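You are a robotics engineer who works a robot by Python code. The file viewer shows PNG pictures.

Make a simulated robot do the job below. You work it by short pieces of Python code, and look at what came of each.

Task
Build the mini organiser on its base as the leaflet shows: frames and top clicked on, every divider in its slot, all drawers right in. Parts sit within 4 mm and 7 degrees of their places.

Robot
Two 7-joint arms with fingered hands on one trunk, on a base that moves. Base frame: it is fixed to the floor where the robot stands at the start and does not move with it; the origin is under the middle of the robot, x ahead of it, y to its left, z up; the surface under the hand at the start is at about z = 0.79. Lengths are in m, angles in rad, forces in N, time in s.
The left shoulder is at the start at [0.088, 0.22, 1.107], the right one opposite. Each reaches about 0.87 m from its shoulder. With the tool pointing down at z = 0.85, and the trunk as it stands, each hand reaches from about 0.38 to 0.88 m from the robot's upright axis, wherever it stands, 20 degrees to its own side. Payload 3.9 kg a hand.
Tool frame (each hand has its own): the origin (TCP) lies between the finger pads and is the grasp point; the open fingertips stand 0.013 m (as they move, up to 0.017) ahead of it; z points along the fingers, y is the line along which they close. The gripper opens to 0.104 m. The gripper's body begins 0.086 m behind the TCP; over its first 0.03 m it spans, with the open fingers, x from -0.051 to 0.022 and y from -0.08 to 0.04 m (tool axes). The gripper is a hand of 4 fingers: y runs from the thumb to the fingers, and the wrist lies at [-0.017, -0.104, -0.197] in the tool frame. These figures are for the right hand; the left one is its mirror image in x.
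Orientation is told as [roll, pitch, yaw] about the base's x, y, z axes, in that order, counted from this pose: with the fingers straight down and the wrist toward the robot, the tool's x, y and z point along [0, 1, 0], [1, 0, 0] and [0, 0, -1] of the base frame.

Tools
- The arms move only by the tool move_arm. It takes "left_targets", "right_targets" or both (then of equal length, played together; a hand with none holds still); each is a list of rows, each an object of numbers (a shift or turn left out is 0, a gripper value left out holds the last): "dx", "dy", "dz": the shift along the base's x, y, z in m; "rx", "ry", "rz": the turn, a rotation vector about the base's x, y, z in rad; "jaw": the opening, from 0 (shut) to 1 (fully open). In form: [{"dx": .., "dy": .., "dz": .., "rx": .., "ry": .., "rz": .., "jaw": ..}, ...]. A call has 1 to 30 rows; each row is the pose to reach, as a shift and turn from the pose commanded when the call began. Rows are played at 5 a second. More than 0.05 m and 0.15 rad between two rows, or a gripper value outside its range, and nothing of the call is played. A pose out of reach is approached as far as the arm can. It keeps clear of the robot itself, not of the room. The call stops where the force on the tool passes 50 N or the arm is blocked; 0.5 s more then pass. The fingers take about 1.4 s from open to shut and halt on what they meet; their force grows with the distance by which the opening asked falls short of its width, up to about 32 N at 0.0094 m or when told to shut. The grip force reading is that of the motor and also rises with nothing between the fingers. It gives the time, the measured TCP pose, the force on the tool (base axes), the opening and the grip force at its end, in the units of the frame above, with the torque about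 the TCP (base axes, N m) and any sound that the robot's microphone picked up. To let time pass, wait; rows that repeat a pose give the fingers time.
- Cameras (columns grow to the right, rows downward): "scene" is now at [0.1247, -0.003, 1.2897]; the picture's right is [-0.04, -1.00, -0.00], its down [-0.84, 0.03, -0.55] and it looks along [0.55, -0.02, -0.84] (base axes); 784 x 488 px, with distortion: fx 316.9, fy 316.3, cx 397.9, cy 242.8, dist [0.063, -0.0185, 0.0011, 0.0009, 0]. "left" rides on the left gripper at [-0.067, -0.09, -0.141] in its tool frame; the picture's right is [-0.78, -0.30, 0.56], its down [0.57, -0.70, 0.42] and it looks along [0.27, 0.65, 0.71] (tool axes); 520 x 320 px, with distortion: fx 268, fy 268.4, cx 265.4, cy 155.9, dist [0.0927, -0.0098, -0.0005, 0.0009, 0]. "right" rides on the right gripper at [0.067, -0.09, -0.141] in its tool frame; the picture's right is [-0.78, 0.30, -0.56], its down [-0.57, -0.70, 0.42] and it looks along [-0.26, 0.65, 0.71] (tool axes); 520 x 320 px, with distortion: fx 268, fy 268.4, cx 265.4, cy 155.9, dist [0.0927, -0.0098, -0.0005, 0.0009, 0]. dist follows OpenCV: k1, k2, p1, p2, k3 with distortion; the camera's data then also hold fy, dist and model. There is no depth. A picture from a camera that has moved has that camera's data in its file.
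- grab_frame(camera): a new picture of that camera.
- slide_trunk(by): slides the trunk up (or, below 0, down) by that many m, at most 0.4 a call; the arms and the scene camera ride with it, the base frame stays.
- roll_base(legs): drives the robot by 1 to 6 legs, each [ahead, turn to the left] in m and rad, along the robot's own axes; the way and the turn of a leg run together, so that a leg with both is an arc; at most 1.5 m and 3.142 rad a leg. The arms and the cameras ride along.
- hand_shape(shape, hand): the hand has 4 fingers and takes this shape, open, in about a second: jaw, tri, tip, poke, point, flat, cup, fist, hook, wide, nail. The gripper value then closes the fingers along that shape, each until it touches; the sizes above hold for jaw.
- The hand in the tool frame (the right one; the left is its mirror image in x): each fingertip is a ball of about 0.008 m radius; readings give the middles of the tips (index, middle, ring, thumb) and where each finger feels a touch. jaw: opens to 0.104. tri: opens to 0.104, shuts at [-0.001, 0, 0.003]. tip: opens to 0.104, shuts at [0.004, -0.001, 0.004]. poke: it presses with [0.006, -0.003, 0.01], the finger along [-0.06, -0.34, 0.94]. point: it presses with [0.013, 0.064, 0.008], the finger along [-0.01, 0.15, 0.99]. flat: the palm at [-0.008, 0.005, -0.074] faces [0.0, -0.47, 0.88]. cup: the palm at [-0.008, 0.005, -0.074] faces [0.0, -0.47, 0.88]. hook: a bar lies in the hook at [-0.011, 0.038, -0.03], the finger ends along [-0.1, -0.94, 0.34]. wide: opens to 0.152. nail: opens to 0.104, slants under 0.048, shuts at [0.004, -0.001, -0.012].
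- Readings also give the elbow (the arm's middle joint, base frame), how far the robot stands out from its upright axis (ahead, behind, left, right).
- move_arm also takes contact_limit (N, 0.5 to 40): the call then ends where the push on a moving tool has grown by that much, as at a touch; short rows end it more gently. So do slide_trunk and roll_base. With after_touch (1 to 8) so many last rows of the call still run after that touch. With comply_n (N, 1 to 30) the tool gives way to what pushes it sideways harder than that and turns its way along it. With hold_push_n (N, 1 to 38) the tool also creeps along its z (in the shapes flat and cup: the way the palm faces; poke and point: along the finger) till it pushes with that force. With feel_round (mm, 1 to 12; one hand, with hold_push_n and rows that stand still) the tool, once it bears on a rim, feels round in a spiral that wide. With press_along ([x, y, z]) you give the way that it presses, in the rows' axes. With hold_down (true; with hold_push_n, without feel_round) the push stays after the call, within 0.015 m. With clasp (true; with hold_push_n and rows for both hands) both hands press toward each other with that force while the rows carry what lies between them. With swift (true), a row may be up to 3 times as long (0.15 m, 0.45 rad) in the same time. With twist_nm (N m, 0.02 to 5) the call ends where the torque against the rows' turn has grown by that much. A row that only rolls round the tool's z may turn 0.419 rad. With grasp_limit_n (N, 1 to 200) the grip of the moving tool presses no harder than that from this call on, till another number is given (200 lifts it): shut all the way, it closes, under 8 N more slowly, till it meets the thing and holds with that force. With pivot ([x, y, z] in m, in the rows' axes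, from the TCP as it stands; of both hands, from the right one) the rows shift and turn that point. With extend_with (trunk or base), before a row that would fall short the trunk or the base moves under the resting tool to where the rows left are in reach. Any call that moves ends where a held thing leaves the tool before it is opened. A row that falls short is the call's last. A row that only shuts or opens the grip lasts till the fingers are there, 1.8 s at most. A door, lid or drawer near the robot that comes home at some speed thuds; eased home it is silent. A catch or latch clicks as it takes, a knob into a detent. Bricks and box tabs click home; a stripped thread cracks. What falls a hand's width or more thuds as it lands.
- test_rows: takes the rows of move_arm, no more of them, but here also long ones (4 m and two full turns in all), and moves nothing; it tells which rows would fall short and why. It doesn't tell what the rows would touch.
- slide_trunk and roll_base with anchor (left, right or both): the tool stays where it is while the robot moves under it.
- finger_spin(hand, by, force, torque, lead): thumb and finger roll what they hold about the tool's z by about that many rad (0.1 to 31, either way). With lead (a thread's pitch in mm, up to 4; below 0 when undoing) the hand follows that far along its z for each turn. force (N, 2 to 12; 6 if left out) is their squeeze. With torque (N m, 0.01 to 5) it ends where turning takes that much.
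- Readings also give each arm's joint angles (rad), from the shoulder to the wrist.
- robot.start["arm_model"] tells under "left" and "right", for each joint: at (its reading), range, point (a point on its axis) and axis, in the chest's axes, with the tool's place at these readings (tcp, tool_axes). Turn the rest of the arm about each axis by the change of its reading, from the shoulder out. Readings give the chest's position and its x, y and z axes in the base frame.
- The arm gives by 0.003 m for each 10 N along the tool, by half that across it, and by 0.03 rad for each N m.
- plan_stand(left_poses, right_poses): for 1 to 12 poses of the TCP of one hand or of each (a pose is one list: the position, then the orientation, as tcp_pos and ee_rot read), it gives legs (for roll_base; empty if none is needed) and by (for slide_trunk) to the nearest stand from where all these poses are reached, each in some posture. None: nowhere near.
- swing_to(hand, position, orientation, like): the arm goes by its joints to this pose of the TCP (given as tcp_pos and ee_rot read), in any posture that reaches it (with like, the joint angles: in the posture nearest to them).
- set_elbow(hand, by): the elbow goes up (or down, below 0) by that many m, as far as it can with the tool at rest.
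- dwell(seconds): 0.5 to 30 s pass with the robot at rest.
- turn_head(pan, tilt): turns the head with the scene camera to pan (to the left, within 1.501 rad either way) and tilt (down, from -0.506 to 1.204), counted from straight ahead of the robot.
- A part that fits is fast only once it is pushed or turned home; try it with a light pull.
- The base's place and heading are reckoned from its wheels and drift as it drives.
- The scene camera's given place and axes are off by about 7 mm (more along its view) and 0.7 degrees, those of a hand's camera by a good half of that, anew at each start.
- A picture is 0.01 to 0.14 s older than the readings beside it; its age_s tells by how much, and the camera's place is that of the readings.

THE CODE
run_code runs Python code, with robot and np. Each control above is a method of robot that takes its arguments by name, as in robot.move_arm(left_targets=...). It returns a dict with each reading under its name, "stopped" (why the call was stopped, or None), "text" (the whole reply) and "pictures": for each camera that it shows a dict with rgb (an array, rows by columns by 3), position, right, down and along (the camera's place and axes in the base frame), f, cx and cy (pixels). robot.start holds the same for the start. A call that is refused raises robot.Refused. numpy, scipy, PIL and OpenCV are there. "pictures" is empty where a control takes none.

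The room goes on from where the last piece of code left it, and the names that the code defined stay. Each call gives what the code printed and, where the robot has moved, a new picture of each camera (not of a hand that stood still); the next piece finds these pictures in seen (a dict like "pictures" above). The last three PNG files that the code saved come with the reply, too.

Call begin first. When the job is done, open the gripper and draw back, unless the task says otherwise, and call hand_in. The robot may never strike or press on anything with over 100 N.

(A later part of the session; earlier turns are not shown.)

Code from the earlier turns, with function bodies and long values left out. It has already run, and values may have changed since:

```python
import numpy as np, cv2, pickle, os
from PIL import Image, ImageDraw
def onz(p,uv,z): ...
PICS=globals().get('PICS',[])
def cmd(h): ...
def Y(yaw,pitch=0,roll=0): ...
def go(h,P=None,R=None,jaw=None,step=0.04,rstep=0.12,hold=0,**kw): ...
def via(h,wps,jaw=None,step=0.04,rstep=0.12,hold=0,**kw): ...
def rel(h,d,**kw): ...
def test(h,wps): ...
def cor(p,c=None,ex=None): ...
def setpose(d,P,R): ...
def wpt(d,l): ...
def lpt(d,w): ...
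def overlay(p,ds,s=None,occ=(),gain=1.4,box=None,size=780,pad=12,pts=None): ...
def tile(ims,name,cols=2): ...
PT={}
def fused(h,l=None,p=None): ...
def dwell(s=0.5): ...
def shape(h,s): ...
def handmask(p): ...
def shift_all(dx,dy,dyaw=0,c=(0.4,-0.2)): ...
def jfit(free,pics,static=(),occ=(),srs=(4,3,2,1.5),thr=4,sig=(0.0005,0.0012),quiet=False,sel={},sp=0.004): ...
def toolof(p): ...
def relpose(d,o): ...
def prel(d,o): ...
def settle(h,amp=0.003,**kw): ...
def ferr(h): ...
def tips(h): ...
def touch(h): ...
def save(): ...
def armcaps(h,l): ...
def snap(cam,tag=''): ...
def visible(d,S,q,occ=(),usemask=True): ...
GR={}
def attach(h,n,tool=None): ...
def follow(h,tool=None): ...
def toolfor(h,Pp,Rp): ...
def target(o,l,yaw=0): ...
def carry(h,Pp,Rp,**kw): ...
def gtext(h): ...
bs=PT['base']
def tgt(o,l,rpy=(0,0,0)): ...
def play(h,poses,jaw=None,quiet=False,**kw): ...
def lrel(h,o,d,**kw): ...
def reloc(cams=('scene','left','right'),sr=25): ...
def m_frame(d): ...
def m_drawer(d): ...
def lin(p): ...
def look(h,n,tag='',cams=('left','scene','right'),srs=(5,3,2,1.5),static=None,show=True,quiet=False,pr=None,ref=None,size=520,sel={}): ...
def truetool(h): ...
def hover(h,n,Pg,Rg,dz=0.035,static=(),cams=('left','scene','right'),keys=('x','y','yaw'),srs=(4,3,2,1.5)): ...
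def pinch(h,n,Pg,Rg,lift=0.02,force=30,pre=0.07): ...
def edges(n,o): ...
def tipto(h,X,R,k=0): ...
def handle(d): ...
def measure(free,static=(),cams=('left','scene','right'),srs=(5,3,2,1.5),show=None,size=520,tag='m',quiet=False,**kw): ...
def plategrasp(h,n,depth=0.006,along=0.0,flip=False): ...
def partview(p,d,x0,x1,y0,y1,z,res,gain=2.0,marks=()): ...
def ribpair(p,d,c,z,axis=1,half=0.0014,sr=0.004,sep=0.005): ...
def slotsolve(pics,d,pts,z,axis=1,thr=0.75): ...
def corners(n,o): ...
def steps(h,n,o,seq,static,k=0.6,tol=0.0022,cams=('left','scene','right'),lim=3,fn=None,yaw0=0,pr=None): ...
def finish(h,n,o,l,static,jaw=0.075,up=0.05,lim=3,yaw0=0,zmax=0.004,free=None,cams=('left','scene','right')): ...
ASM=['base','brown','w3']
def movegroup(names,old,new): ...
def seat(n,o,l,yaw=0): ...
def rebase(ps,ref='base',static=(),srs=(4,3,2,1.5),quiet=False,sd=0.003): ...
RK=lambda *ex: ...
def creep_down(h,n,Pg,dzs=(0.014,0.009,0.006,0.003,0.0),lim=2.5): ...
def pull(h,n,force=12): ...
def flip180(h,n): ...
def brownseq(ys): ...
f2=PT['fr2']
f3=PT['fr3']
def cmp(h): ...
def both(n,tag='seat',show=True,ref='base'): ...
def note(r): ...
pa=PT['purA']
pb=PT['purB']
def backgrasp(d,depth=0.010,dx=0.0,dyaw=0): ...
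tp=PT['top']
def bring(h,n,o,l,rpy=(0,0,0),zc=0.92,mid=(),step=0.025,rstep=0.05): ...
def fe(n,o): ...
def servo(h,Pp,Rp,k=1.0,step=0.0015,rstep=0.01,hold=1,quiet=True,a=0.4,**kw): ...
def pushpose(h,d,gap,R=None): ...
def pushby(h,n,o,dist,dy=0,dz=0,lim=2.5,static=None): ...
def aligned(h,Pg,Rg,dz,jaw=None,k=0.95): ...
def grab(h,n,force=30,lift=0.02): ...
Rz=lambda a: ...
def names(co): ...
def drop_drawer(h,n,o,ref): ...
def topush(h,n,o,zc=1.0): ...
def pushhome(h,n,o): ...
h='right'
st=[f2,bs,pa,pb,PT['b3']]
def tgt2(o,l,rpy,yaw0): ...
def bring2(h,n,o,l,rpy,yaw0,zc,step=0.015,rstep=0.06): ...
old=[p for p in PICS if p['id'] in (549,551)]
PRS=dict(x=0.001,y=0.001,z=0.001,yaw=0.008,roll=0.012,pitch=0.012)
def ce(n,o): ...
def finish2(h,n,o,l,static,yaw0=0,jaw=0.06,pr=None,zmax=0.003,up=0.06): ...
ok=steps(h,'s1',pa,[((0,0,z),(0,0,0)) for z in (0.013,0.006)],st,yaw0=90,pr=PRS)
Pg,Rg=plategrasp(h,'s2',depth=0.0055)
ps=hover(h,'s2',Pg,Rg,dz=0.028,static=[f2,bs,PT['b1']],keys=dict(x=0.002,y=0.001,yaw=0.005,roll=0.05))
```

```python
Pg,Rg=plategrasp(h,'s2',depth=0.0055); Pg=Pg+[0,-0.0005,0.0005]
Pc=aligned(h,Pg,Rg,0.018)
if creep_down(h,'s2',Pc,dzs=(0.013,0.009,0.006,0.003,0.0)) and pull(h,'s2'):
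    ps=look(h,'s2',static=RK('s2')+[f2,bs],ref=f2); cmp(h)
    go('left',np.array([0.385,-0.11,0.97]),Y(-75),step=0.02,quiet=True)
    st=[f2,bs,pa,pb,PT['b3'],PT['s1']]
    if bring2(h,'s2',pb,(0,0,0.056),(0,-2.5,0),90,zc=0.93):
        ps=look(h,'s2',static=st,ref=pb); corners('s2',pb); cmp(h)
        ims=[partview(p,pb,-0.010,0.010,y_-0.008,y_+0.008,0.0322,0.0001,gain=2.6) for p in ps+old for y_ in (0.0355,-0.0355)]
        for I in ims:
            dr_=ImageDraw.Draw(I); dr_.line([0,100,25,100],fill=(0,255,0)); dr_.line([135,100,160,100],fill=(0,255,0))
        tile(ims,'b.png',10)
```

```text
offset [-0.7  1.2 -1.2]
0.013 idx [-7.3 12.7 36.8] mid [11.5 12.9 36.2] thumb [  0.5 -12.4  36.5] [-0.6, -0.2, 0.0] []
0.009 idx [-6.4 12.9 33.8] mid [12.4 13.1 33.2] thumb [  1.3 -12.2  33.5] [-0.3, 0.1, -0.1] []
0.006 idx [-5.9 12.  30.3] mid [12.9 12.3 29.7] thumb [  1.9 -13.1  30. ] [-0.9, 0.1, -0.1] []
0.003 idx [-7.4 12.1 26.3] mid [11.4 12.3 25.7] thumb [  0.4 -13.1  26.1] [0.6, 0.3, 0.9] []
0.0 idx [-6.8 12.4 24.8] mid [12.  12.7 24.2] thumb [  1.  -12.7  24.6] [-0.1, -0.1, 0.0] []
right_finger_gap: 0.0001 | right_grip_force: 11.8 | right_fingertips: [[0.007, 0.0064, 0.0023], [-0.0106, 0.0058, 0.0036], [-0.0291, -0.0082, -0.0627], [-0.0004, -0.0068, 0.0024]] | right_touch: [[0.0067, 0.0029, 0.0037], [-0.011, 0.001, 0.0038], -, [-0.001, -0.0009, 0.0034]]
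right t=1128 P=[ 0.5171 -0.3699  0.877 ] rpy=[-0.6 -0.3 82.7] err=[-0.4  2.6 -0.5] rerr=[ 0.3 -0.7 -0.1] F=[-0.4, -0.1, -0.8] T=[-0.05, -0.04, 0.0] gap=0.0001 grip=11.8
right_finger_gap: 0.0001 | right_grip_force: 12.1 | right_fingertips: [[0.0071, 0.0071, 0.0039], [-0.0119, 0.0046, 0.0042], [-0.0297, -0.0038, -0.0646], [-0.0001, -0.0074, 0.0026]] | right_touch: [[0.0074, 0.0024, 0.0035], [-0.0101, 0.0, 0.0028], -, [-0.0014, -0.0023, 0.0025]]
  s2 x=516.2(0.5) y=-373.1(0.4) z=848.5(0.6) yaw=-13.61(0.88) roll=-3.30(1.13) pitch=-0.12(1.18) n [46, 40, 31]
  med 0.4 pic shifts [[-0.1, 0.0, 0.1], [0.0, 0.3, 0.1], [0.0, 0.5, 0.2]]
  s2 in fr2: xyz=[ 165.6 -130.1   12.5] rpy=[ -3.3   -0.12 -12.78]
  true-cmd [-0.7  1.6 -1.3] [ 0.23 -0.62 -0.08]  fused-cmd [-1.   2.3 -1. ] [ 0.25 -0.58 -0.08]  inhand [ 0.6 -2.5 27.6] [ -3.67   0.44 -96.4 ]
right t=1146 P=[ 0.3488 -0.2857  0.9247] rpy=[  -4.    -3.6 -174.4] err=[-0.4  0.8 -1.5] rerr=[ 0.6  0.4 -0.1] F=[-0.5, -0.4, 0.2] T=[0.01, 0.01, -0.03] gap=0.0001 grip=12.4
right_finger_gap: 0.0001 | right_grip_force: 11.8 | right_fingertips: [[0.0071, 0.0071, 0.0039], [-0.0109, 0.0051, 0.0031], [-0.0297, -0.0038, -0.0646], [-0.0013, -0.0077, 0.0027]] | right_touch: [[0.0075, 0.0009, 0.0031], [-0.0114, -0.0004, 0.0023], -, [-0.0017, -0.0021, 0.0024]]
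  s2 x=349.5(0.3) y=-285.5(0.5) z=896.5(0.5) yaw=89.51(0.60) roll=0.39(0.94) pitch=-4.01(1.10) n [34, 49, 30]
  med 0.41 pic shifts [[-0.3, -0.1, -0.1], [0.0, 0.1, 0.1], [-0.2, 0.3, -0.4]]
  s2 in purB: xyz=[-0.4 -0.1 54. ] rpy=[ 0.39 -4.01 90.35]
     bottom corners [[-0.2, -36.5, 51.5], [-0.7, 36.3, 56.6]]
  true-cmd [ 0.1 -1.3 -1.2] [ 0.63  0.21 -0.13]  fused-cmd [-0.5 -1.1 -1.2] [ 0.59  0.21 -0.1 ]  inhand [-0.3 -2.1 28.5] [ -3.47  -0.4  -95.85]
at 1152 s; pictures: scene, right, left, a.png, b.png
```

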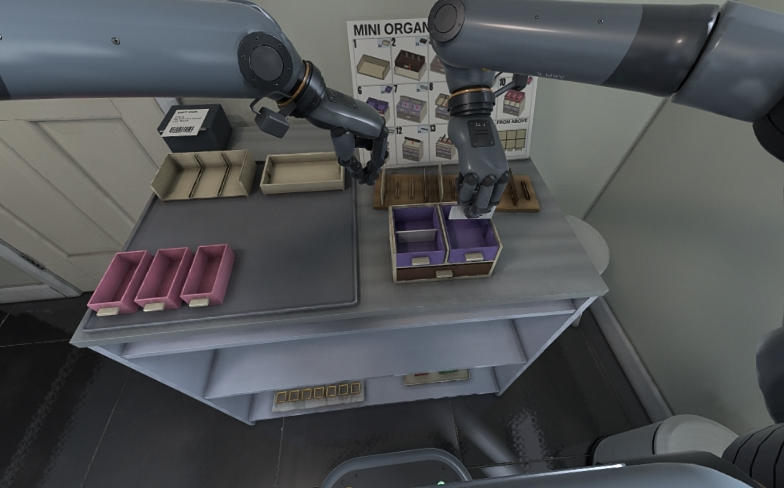

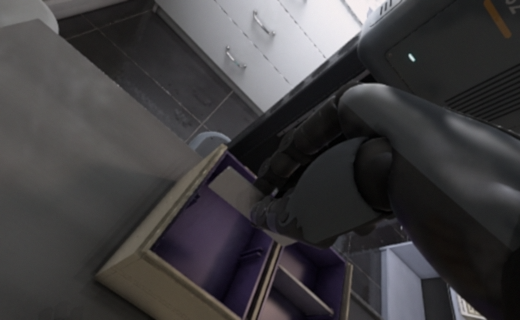

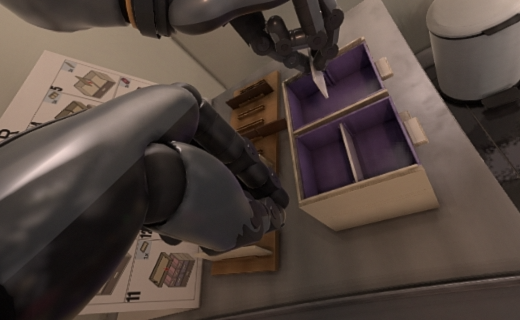

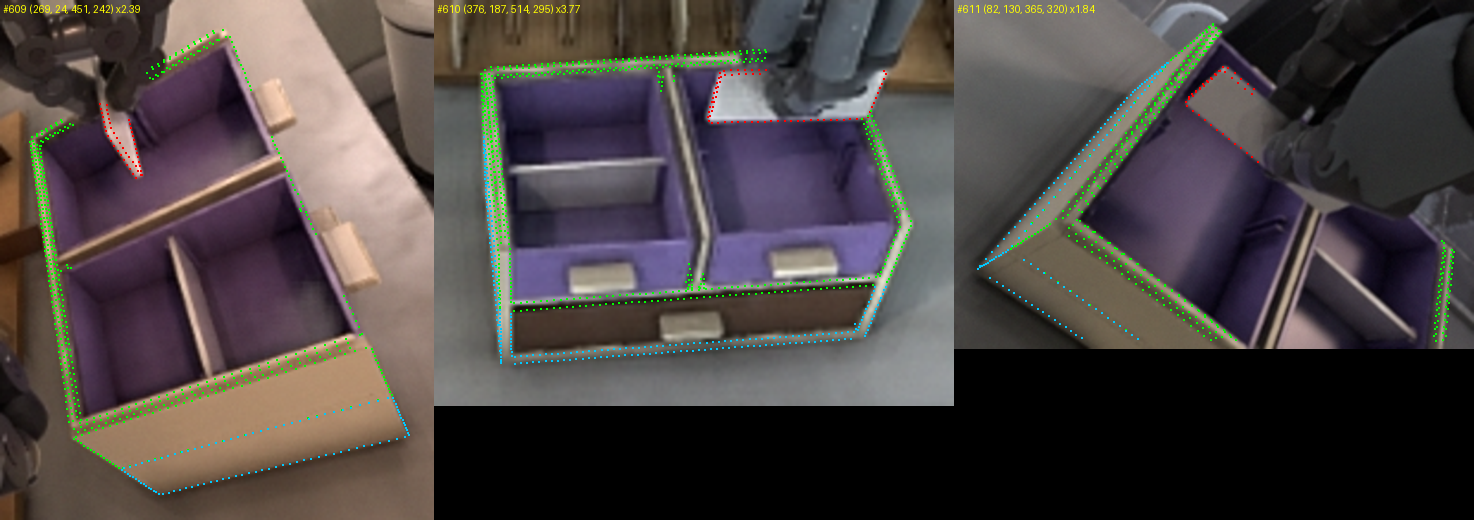

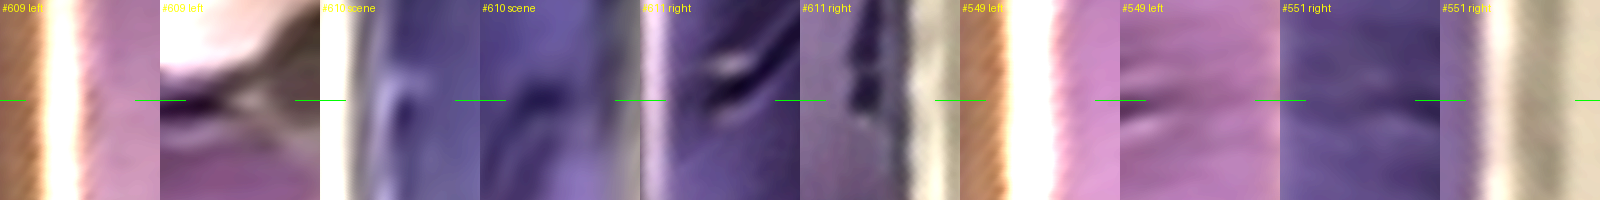

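```python
ok=steps(h,'s2',pb,[((0.0002,0,z),(0,-2.5,0)) for z in (0.049,0.045,0.0415,0.038,0.0355,0.0333,0.031)]+[((0.0002,0,0.0285),(0,-2,0)),((0.0002,0,0.025),(0,-0.7,0)),((0.0002,0,0.02),(0,0,0))],st,yaw0=90,pr=PRS); cmp(h)
```

```text
s2 in purB: xyz=[ 0.5 -0.1 48.5] rpy=[ 0.24 -2.47 90.27]
     bottom corners [[0.6, -36.5, 47.0], [0.3, 36.4, 50.1]]
     slip in hand z [0.5 0.4] F [-0.6, 0.1, -1.0] T [0.03, 0.0, 0.01]
  s2 in purB: xyz=[-1.2  0.6 46.2] rpy=[ 0.25 -2.38 89.81]
     bottom corners [[-1.3, -35.8, 44.6], [-1.0, 37.1, 47.7]]
     slip in hand z [-1.6 -1.4] F [0.3, 0.9, 0.1] T [0.01, -0.01, 0.02]
  s2 in purB: xyz=[ 0.9  1.2 41.8] rpy=[-0.23 -2.27 90.2 ]
     bottom corners [[1.0, -35.3, 40.4], [0.8, 37.7, 43.3]]
     slip in hand z [-0.3 -0.3] F [0.1, -0.3, -0.6] T [0.01, -0.01, -0.01]
  s2 in purB: xyz=[ 1.8 -0.2 38.3] rpy=[ 0.03 -2.39 90.19]
     bottom corners [[1.9, -36.7, 36.8], [1.6, 36.2, 39.9]]
     slip in hand z [0.5 0.3] F [0.3, 0.1, 0.4] T [0.02, -0.02, 0.0]
  s2 in purB: xyz=[ 1.   0.9 34.7] rpy=[-0.04 -2.83 90.  ]
     bottom corners [[1.0, -35.6, 32.9], [1.0, 37.3, 36.5]]
     slip in hand z [1.  0.9] F [-0.4, -0.3, -0.3] T [-0.01, -0.01, 0.04]
  s2 in purB: xyz=[ 1.2  1.  32.6] rpy=[ 0.1  -2.96 90.2 ]
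     bottom corners [[1.3, -35.4, 30.7], [1.1, 37.5, 34.5]]
     slip in hand z [-0.2 -0.4] F [0.2, 0.5, 0.1] T [-0.04, -0.03, 0.02]
  s2 in purB: xyz=[ 0.1  1.2 31.3] rpy=[ 0.21 -2.5  90.39]
     bottom corners [[0.4, -35.3, 29.7], [-0.1, 37.7, 32.9]]
     slip in hand z [ 0.1 -0.1] F [0.4, 0.4, 0.0] T [-0.05, -0.01, -0.02]
  s2 in purB: xyz=[-0.8 -0.4 28.2] rpy=[ 0.26 -2.12 89.87]
     bottom corners [[-0.9, -36.9, 26.9], [-0.7, 36.1, 29.6]]
     slip in hand z [0.1 0.1] F [0.4, 1.2, 0.1] T [0.0, -0.06, -0.03]
  s2 in purB: xyz=[-0.7 -0.2 25.2] rpy=[ 0.23 -0.87 89.95]
     bottom corners [[-0.8, -36.7, 24.6], [-0.7, 36.3, 25.7]]
     slip in hand z [-0.2 -0.3] F [-1.0, 0.5, -0.1] T [-0.02, 0.02, 0.01]
  s2 in purB: xyz=[ 0.1 -0.2 19.1] rpy=[ 0.11  0.09 90.  ]
     bottom corners [[0.1, -36.7, 19.2], [0.1, 36.3, 19.1]]
     slip in hand z [0.5 0.4] F [-0.5, 0.6, -0.2] T [0.02, 0.04, 0.02]
  true-cmd [ 1.2  0.  -1.2] [0.47 0.09 0.18]  fused-cmd [ 0.4  0.2 -1.3] [0.43 0.1  0.23]  inhand [-0.9 -0.7 28.5] [ -2.33  -0.88 -95.62]
at 1197 s; pictures: scene, right, a.png
```

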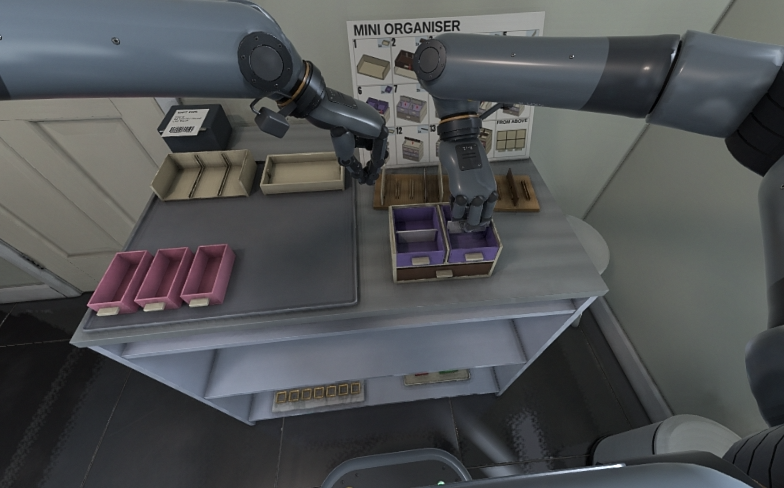

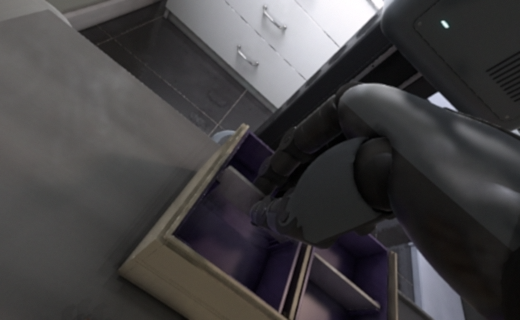

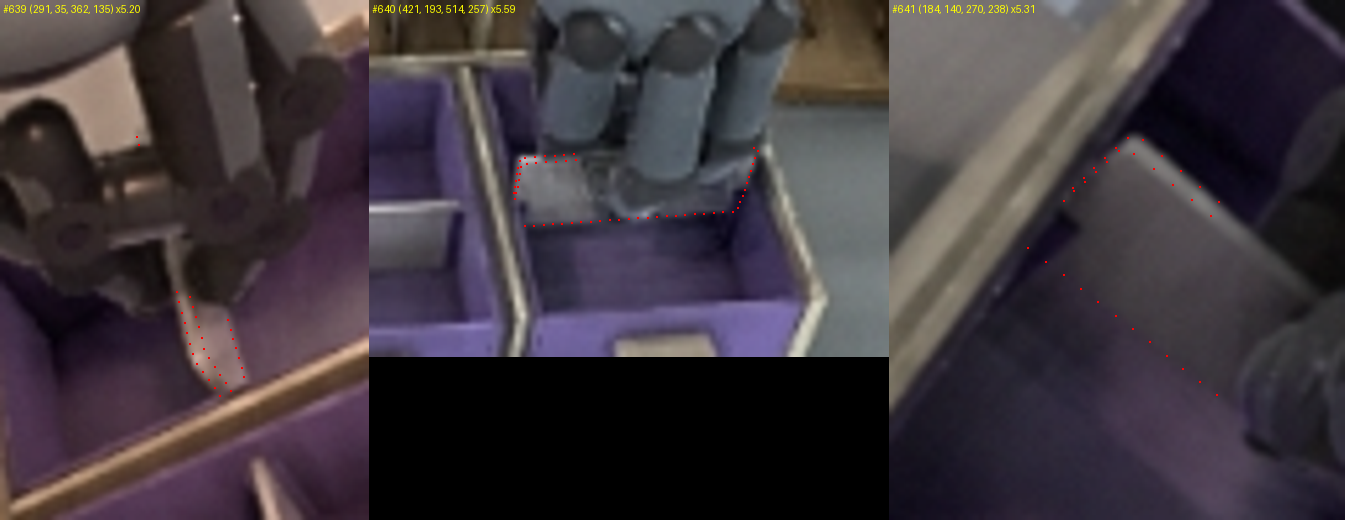

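```python
ok=steps(h,'s2',pb,[((0.0001,0,z),(0,0,0)) for z in (0.013,0.006)],st,yaw0=90,pr=PRS)
if ok: print(finish2(h,'s2',pb,(0,0,0.0025),st,yaw0=90,pr=PRS))
```

```text
s2 in purB: xyz=[-0.5  0.5 13.6] rpy=[ 0.24  0.11 89.95]
     bottom corners [[-0.5, -36.0, 13.7], [-0.5, 37.0, 13.5]]
     slip in hand z [-0.1 -0.1] F [0.2, 0.6, 0.9] T [-0.02, 0.01, 0.02]
  s2 in purB: xyz=[-1.4  1.3  5.7] rpy=[ 0.3   0.11 90.04]
     bottom corners [[-1.3, -35.2, 5.7], [-1.4, 37.8, 5.6]]
     slip in hand z [0.7 0.7] F [-0.9, 0.2, 0.7] T [-0.01, -0.02, 0.03]
right t=1211 P=[ 0.35   -0.2864  0.8721] rpy=[   0.8   -2.2 -175.2] err=[-0.3  1.4 -1.2] rerr=[0.3 0.3 0.2] F=[0.2, 2.2, 1.4] T=[0.05, -0.02, 0.05] gap=0.0003 grip=12.1
right_finger_gap: 0.0003 | right_grip_force: 12.1 | right_fingertips: [[0.0071, 0.0071, 0.0023], [-0.0108, 0.0046, 0.0042], [-0.0297, -0.0038, -0.0646], [-0.0008, -0.0071, 0.0037]] | right_touch: [[0.0086, 0.0006, 0.0029], [-0.0108, -0.0004, 0.0029], -, [-0.0011, -0.0022, 0.0034]]
  s2 in purB: xyz=[-0.5  0.5  0.5] rpy=[-0.05  0.14 90.08]
     bottom corners [[-0.5, -36.0, 0.6], [-0.5, 37.0, 0.4]]
right_finger_gap: 0.0046 | right_grip_force: 0.1 | right_fingertips: [[0.0087, 0.0116, 0.0038], [-0.0105, 0.0109, 0.0039], [-0.0302, -0.0068, -0.0552], [0.0007, -0.0113, 0.0035]]
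  s2 x=350.4(0.3) y=-284.3(0.8) z=844.4(0.5) yaw=88.94(0.47) roll=0.03(0.71) pitch=0.20(0.97) n [51, 59, 61]
  med 0.41 pic shifts [[-0.2, -0.4, 0.0], [-0.1, 0.2, 0.2], [-0.4, 0.3, -0.5]]
  s2 in purB: xyz=[0.5 1.1 1.9] rpy=[ 0.03  0.2  89.78]
     bottom corners [[0.4, -35.4, 2.0], [0.6, 37.6, 1.7]]
True
at 1223 s; pictures: scene, right, a.png
```

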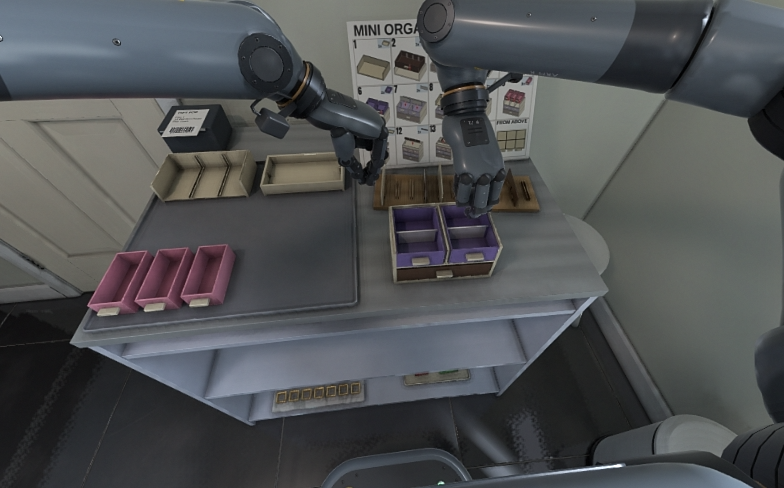

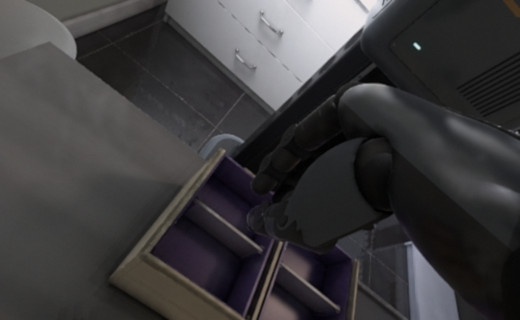

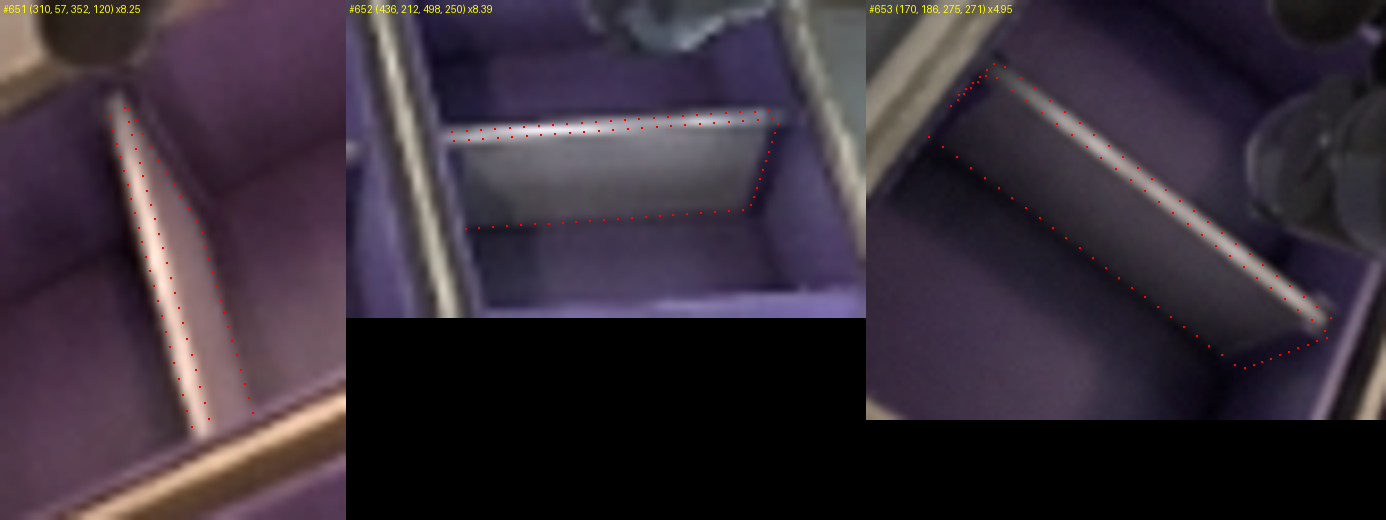

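```python
setpose(PT['s2'],*tgt2(pb,(0,0,0.0025),(0,0,0),90)); ASM.append('s2'); save()
rel(h,(0,0,0.06),step=0.015,quiet=True)
via(h,[(np.array([0.38,-0.38,1.01]),Y(130)),(np.array([0.39,-0.46,1.0]),Y(85))],step=0.02,rstep=0.08,quiet=True)
h='left'
Pg=wpt(f3,(0.0525,0,0.0497-0.018))+[0,0,0.003]; Rg=Y(np.degrees(f3['yaw']))
wp=[(np.array([0.45,0.05,0.99]),Y(-50)),(Pg+[-0.03,0,0.15],Rg),(Pg+[0,0,0.09],Rg)]
t=test(h,wp+[(Pg,Rg)]); print(t[:300])
if t.startswith('every'):
    via(h,wp,jaw=0.15,step=0.025,rstep=0.08,quiet=True)
    ps=hover(h,'fr3',Pg,Rg,dz=0.075,static=[tp,f2,bs])
    Image.fromarray(ps[0]['rgb']).resize((1040,640),Image.LANCZOS).save('b.png')
```

```text
every row is in reach
left fingertips at the last pose, as now bent (base frame): [[0.675, 0.232, 0.823], [0.672, 0.25, 0.824], [0.664, 0.269, 0.89], [0.666, 0.239, 0.824]]
ferr [ 5.5  -4.76 -1.32  0.19 -1.1  -0.23]
  fr3 x=612.1(0.3) y=243.6(0.2) yaw=0.32(0.16) n [537, 975, 739]
  med 0.41 pic shifts [[0.0, 0.0, -0.1], [-0.1, 0.3, 0.1], [0.0, -0.2, 0.2]]
tips in part [[73.3, -11.5, 104.8], [73.0, 7.4, 104.5], [49.9, 26.2, 162.5], [42.6, -2.5, 105.2]]
at 1241 s; pictures: scene, right, left, a.png, b.png
```

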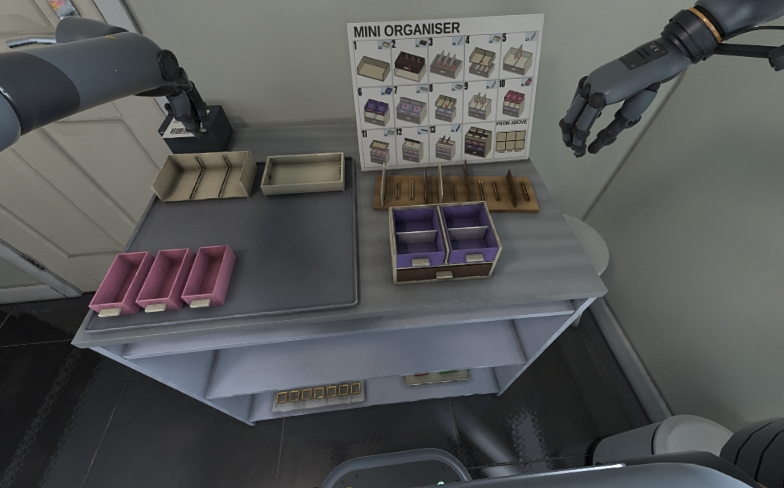

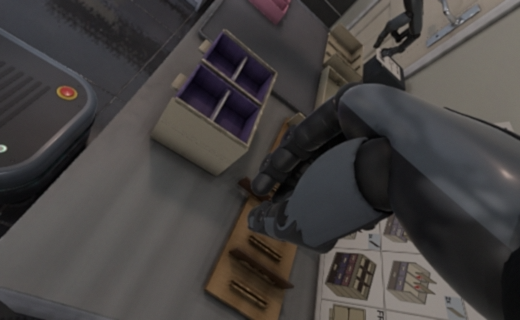

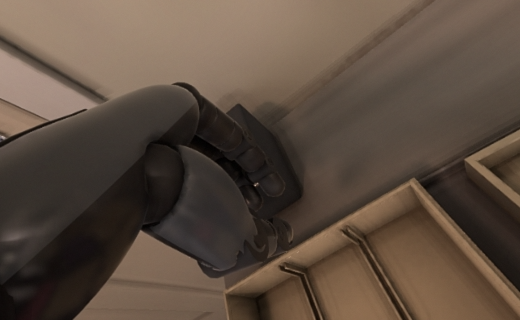

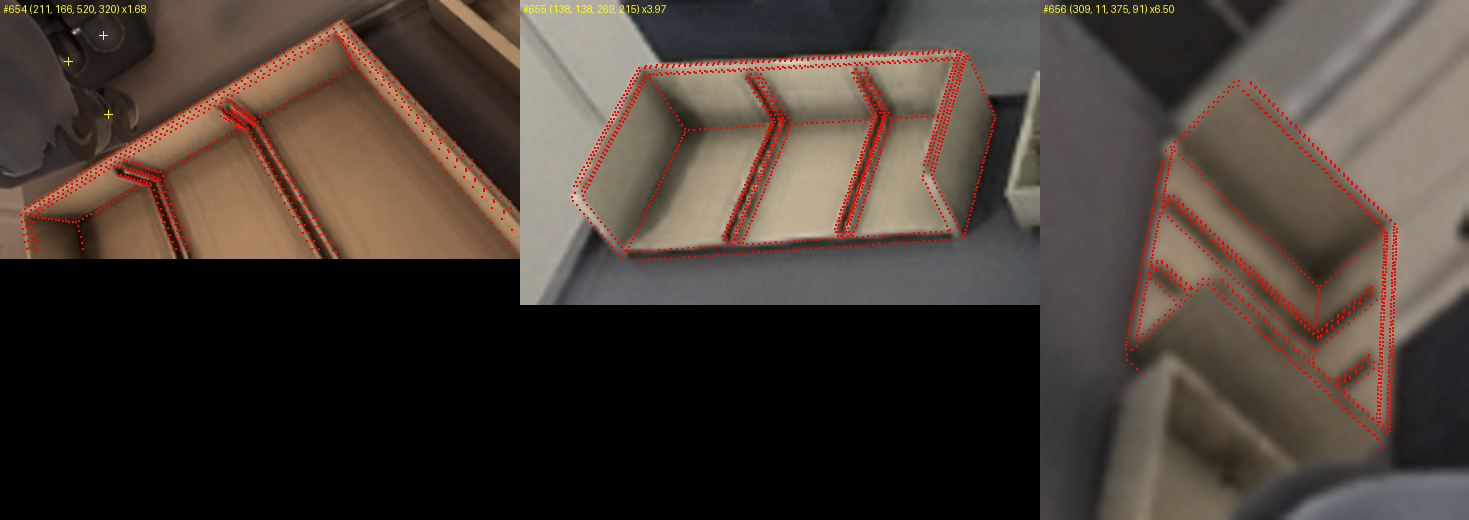

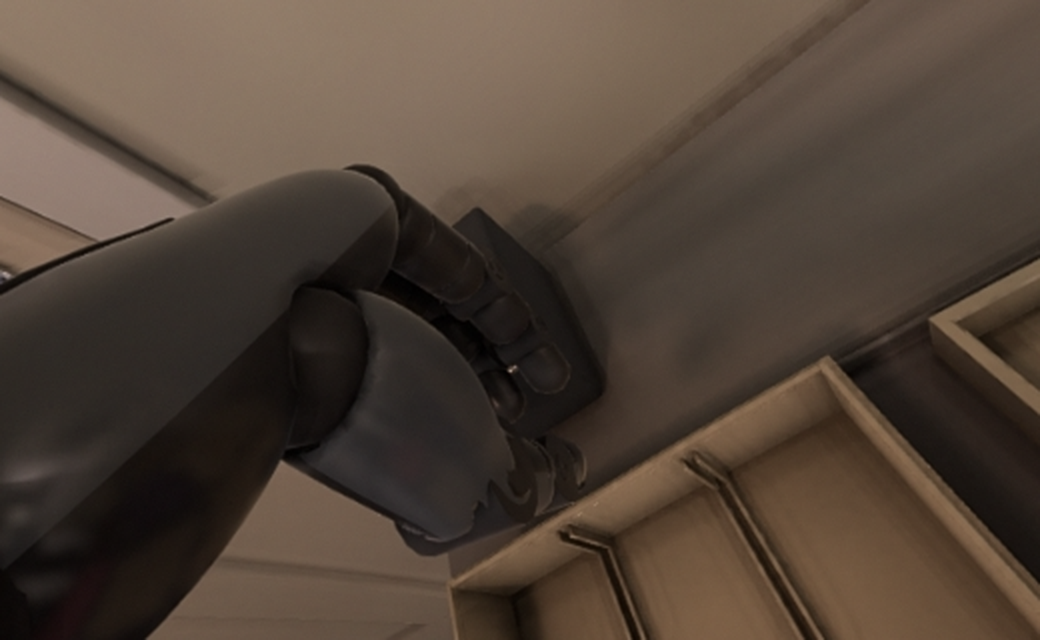

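```python
q=cor(ps[0])
print(onz(q,np.array([[303,197],[271,131],[268,218]],float),0.7895))
qs=cor([p for p in PICS if p['id']==652][0])
print(onz(qs,np.array([[234,135],[228,152]],float),0.7895), onz(qs,np.array([[206,137],[218,107],[160,138]],float),0.87))
```

```text
[[0.7308 0.2463 0.7895]
 [0.845  0.2475 0.7895]
 [0.7327 0.2944 0.7895]]
[[0.8119 0.2383 0.7895]
 [0.7357 0.2378 0.7895]] [[0.6789 0.2396 0.87  ]
 [0.8089 0.2433 0.87  ]
 [0.6826 0.3373 0.87  ]]
at 1241 s; pictures: none, as the robot has not moved
```

```python
Pg=wpt(f3,(0.0525,-0.001,0.0497-0.019))+[0,0,0.003]; Rg=Y(np.degrees(f3['yaw']))
e=fused(h)[0]-cmd(h)[0]; go(h,Pg-e*[1,1,0]+[0,0,0.04],Rg,step=0.006,contact_limit=3,quiet=True)
Pc=aligned(h,Pg,Rg,0.032,jaw=0.13)
if creep_down(h,'fr3',Pc,dzs=(0.026,0.02,0.013,0.006,0.0)) and grab(h,'fr3'):
    ps=look(h,'fr3',static=[tp,f2,bs,PT['pink1'],PT['pink2']],ref=tp); cmp(h); print((lpt(f3,tips(h))*1000).round(1))
```

```text
offset [ 6.2 -4.3  0.1]
0.026 idx [ 67.3 -10.6  54.9] mid [65.6  7.8 55.5] thumb [37.2 -2.3 56.2] [-0.2, -1.0, 0.1] []
0.02 idx [ 67.2 -10.7  50.3] mid [65.6  7.7 51. ] thumb [37.1 -2.3 51.7] [0.2, -0.4, 0.2] []
0.013 idx [ 67.1 -10.2  41.6] mid [65.4  8.2 42.2] thumb [36.9 -1.9 42.9] [0.4, 1.0, 0.3] []
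0.006 idx [ 67.4 -11.5  35.5] mid [65.7  6.9 36.1] thumb [37.3 -3.2 36.8] [0.3, -0.8, 0.2] []
0.0 idx [ 68.3 -10.9  29.8] mid [66.7  7.5 30.4] thumb [38.2 -2.6 31.1] [1.2, -0.6, 0.1] []
left_finger_gap: 0.0 | left_grip_force: 30.0 | left_fingertips: [[-0.006, 0.0071, 0.0037], [0.0106, 0.0076, 0.0028], [0.0298, -0.0057, -0.0621], [0.0008, -0.0078, 0.0019]] | left_touch: [[-0.0073, 0.0022, 0.0036], [0.0109, 0.0018, 0.0036], -, [0.0006, -0.0029, 0.0021]]
left t=1253 P=[0.6644 0.2412 0.8449] rpy=[ 0.2 -1.3  0.1] err=[ 5.7 -5.8 -1. ] rerr=[ 0.2 -1.3 -0.2] F=[-0.4, -0.6, -0.9] T=[0.01, -0.08, -0.03] gap=0.0 grip=30.0
left_finger_gap: 0.0 | left_grip_force: 30.2 | left_fingertips: [[-0.006, 0.0071, 0.0037], [0.0111, 0.006, 0.0044], [0.0297, -0.0036, -0.0646], [0.0, -0.0081, 0.0015]] | left_touch: [[-0.0072, 0.0021, 0.0037], [0.0116, 0.0018, 0.0043], -, [-0.0003, -0.0037, 0.0021]]
  fr3 x=611.0(0.4) y=243.1(0.2) z=811.5(0.3) yaw=1.38(0.18) roll=-0.36(0.19) pitch=-0.99(0.39) n [372, 932, 650]
  med 0.38 pic shifts [[-0.3, 0.3, 0.0], [-0.1, 0.2, -0.1], [-0.1, -0.3, 0.2]]
  fr3 in top: xyz=[ -2.7 212.2  19.3] rpy=[-0.36 -0.99  1.58]
  true-cmd [ 5.1 -5.1 -0.7] [ 0.26 -1.24 -0.13]  fused-cmd [ 5.6 -5.5 -0.8] [ 0.18 -1.27 -0.11]  inhand [  1.2 -53.5  32.6] [-0.59  0.26  1.2 ]
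[[60.8 -9.3 28.9]
 [60.1  7.9 28.3]
 [50.5 26.  97.4]
 [45.7 -3.  31.1]]
at 1254 s; pictures: scene, left, a.png
```

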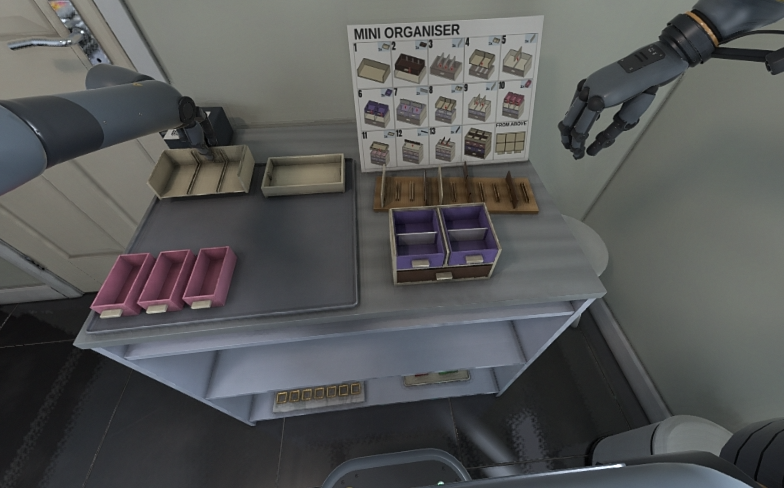

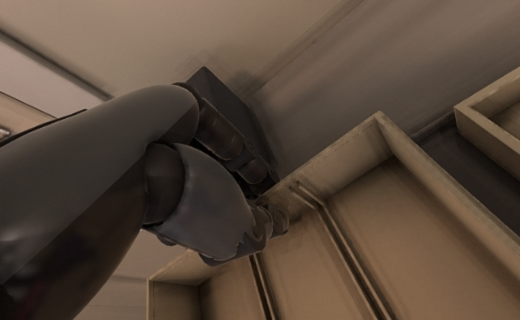

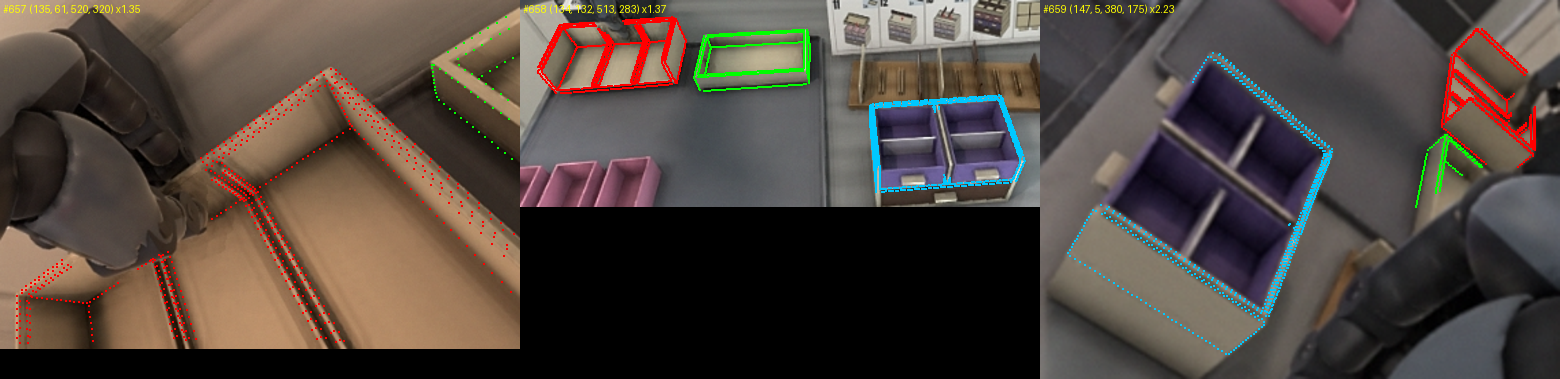

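```python
st=[f2,bs,pa,pb,PT['b1'],PT['b2']]
ZS=0.0465
if bring(h,'fr3',f2,(-0.005,0.004,ZS+0.03),zc=0.925,mid=[(np.array([0.45,0.05,0.925]),Rz(0))]):
    ps=look(h,'fr3',static=st,ref=f2); edges('fr3',f2); cmp(h)
    ok=steps(h,'fr3',f2,[((0,0,ZS+z),(0,0,0)) for z in (0.02,0.014,0.0105)],st,fn=fe)
```

```text
left t=1261 P=[ 0.4044 -0.2455  0.9446] rpy=[ 1.1 -1.4 -2.1] err=[ 3.6 -5.5 -0.7] rerr=[ 0.5 -1.2 -0. ] F=[-0.6, 0.1, -0.6] T=[0.02, -0.02, 0.0] gap=0.0 grip=30.3
left_finger_gap: 0.0 | left_grip_force: 30.1 | left_fingertips: [[-0.006, 0.0071, 0.0037], [0.0112, 0.0057, 0.0041], [0.0297, -0.0036, -0.0646], [-0.0001, -0.0083, 0.002]] | left_touch: [[-0.0067, 0.0021, 0.0042], [0.0112, 0.0023, 0.004], -, [0.0001, -0.0029, 0.0024]]
  fr3 x=353.7(0.3) y=-242.1(0.2) z=911.9(0.3) yaw=0.12(0.13) roll=0.39(0.15) pitch=-1.33(0.30) n [439, 872, 610]
  med 0.48 pic shifts [[0.3, 0.1, -0.0], [-0.0, 0.0, 0.1], [0.2, -0.4, 0.2]]
  fr3 in fr2: xyz=[ 1.2 -1.4 75.9] rpy=[ 0.39 -1.33  0.96]
     left edge y,z [[87.5, 75.2], [89.3, 77.8]] right edge [[-92.2, 74.0], [-90.3, 76.5]]
  true-cmd [ 4.7 -5.3 -0.2] [ 0.45 -1.05 -0.07]  fused-cmd [ 5.3 -4.5  0.1] [ 0.48 -1.06 -0.06]  inhand [  0.7 -52.6  32.1] [-0.64 -0.01  2.24]
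  fr3 in fr2: xyz=[ 1.7 -0.4 65.4] rpy=[ 0.2  -0.78  0.01]
     left edge y,z [[89.5, 64.9], [89.5, 66.4]] right edge [[-90.2, 64.3], [-90.2, 65.8]]
  true-cmd [ 5.3 -4.8 -0.9] [ 0.38 -1.43 -0.04]  fused-cmd [ 5.5 -4.9 -0.4] [ 0.39 -1.43 -0.03]  inhand [  0.6 -52.5  31.9] [-0.46 -0.25  2.25]
     slip in hand z [ 0.1 -0.4] F [0.6, 1.1, -1.2] T [0.0, -0.03, 0.0]
  fr3 in fr2: xyz=[ 0.  -1.8 60. ] rpy=[ 0.27 -0.5   0.03]
     left edge y,z [[88.0, 59.9], [88.1, 60.9]] right edge [[-91.7, 59.1], [-91.6, 60.0]]
  true-cmd [ 4.1 -6.5 -0.3] [ 0.63 -1.5  -0.07]  fused-cmd [ 3.9 -6.7  0.1] [ 0.64 -1.5  -0.09]  inhand [  0.5 -52.3  32.3] [-0.44 -0.36  2.3 ]
     slip in hand z [0.4 0.2] F [-0.4, 0.0, -1.3] T [-0.01, -0.08, -0.01]
  fr3 in fr2: xyz=[-0.3 -1.3 56.6] rpy=[-0.27 -0.08 -0.05]
     left edge y,z [[88.6, 56.1], [88.6, 56.3]] right edge [[-91.1, 57.0], [-91.1, 57.1]]
  true-cmd [ 4.5 -6.2 -1.5] [ 0.28 -1.33  0.  ]  fused-cmd [ 4.9 -6.6 -0.8] [ 0.3  -1.32  0.01]  inhand [  0.2 -52.8  31.4] [-0.5  -0.38  2.19]
     slip in hand z [-0.8 -0.8] F [-0.3, 0.1, -1.0] T [-0.01, -0.04, 0.03]
at 1269 s; pictures: scene, left, a.png
```

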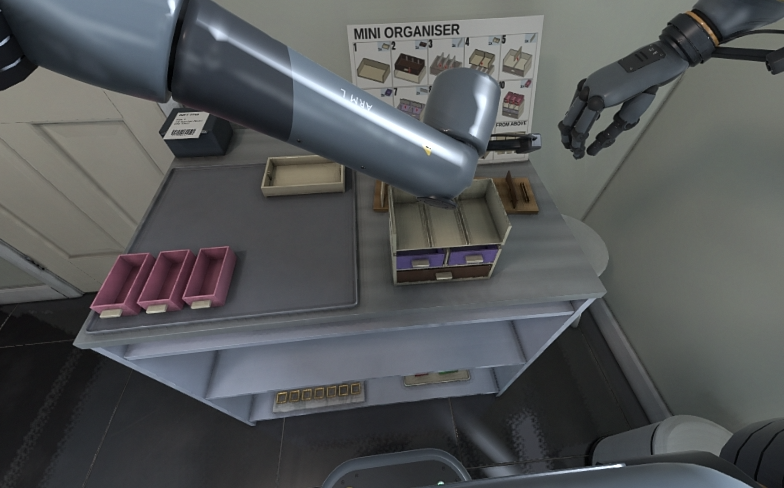

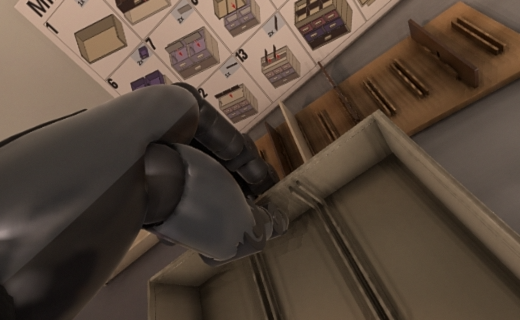

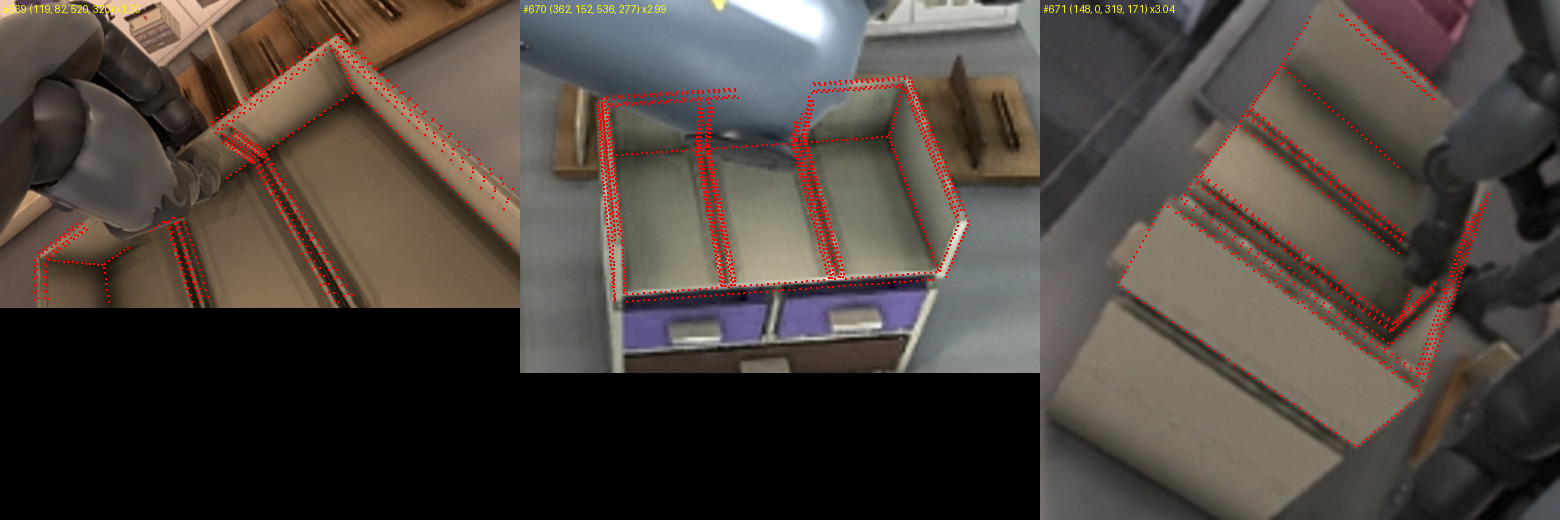

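```python
ps=both('fr3',ref='fr2')
ok=steps(h,'fr3',f2,[((0,0.0002,ZS+z),(0,0,0)) for z in (0.008,0.0057,0.0025)],st,fn=fe)
ps=both('fr3',ref='fr2')
tile([overlay(ps[1],[],box=(375,165,525,296),size=780),overlay(ps[2],[],box=(130,0,340,180),size=780)],'b.png',2)
```

```text
fr3 x=352.0(0.4) y=-242.1(0.3) z=893.1(0.3) yaw=-0.93(0.13) roll=-0.29(0.16) pitch=0.02(0.30) n [424, 902, 630]
  fr2 x=351.8(0.5) y=-240.7(0.4) yaw=-0.69(0.26) n [0, 268, 135]
  med 0.44 pic shifts [[0.1, -0.1, 0.2], [0.2, 0.0, 0.1], [0.2, -0.5, -0.1]]
  fr3 in fr2: xyz=[ 0.2 -1.4 57.1] rpy=[-0.29  0.02 -0.23]
     left edge y,z [[88.6, 56.7], [88.2, 56.6]] right edge [[-91.1, 57.6], [-91.5, 57.5]]
  fr3 in fr2: xyz=[ 0.7 -0.1 54.4] rpy=[-0.34 -0.01 -0.19]
     left edge y,z [[90.0, 53.9], [89.6, 53.9]] right edge [[-89.7, 54.9], [-90.1, 54.9]]
  true-cmd [ 5.2 -6.1 -0.8] [ 0.07 -1.19 -0.24]  fused-cmd [ 5.8 -6.2 -0.4] [ 0.1  -1.21 -0.24]  inhand [  0.2 -53.1  31.2] [-0.54 -0.38  2.18]
     slip in hand z [ 0.2 -0. ] F [0.1, -0.3, -1.5] T [0.02, -0.08, 0.02]
  fr3 in fr2: xyz=[-0.1 -0.  52.3] rpy=[ 0.35 -0.58  0.29]
     left edge y,z [[89.5, 52.3], [90.1, 53.4]] right edge [[-90.2, 51.2], [-89.6, 52.4]]
  true-cmd [ 4.2 -6.1 -0.2] [ 0.51 -1.48  0.15]  fused-cmd [ 4.3 -5.9  0.1] [ 0.56 -1.48  0.13]  inhand [  0.3 -52.8  31.4] [-0.43 -0.73  2.2 ]
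     slip in hand z [ 0.6 -0.1] F [0.4, 0.0, -1.5] T [0.01, -0.05, 0.0]
  fr3 in fr2: xyz=[ 0.1  0.7 49.1] rpy=[-0.8  -0.2  -0.22]
     left edge y,z [[90.7, 47.6], [90.3, 48.0]] right edge [[-88.9, 50.1], [-89.4, 50.5]]
  true-cmd [ 4.4 -5.2 -0.1] [ 0.21 -1.23  0.06]  fused-cmd [ 4.9 -4.8 -0.1] [ 0.21 -1.26  0.07]  inhand [  0.1 -52.4  31.9] [-1.07 -1.04  1.92]
     slip in hand z [0.8 0.2] F [1.2, -0.3, -0.5] T [-0.03, -0.09, -0.03]
  fr3 x=351.8(0.4) y=-240.1(0.3) z=885.1(0.3) yaw=-0.89(0.13) roll=-0.91(0.17) pitch=-0.49(0.32) n [417, 903, 621]
  fr2 x=352.0(0.5) y=-240.9(0.4) yaw=-0.73(0.26) n [0, 180, 106]
  med 0.41 pic shifts [[0.3, 0.1, 0.1], [0.3, -0.3, 0.1], [0.2, -0.6, -0.0]]
  fr3 in fr2: xyz=[-0.2  0.7 49.1] rpy=[-0.91 -0.49 -0.16]
     left edge y,z [[90.7, 47.2], [90.4, 48.1]] right edge [[-89.0, 50.0], [-89.3, 51.0]]
at 1273 s; pictures: scene, left, a.png, b.png
```

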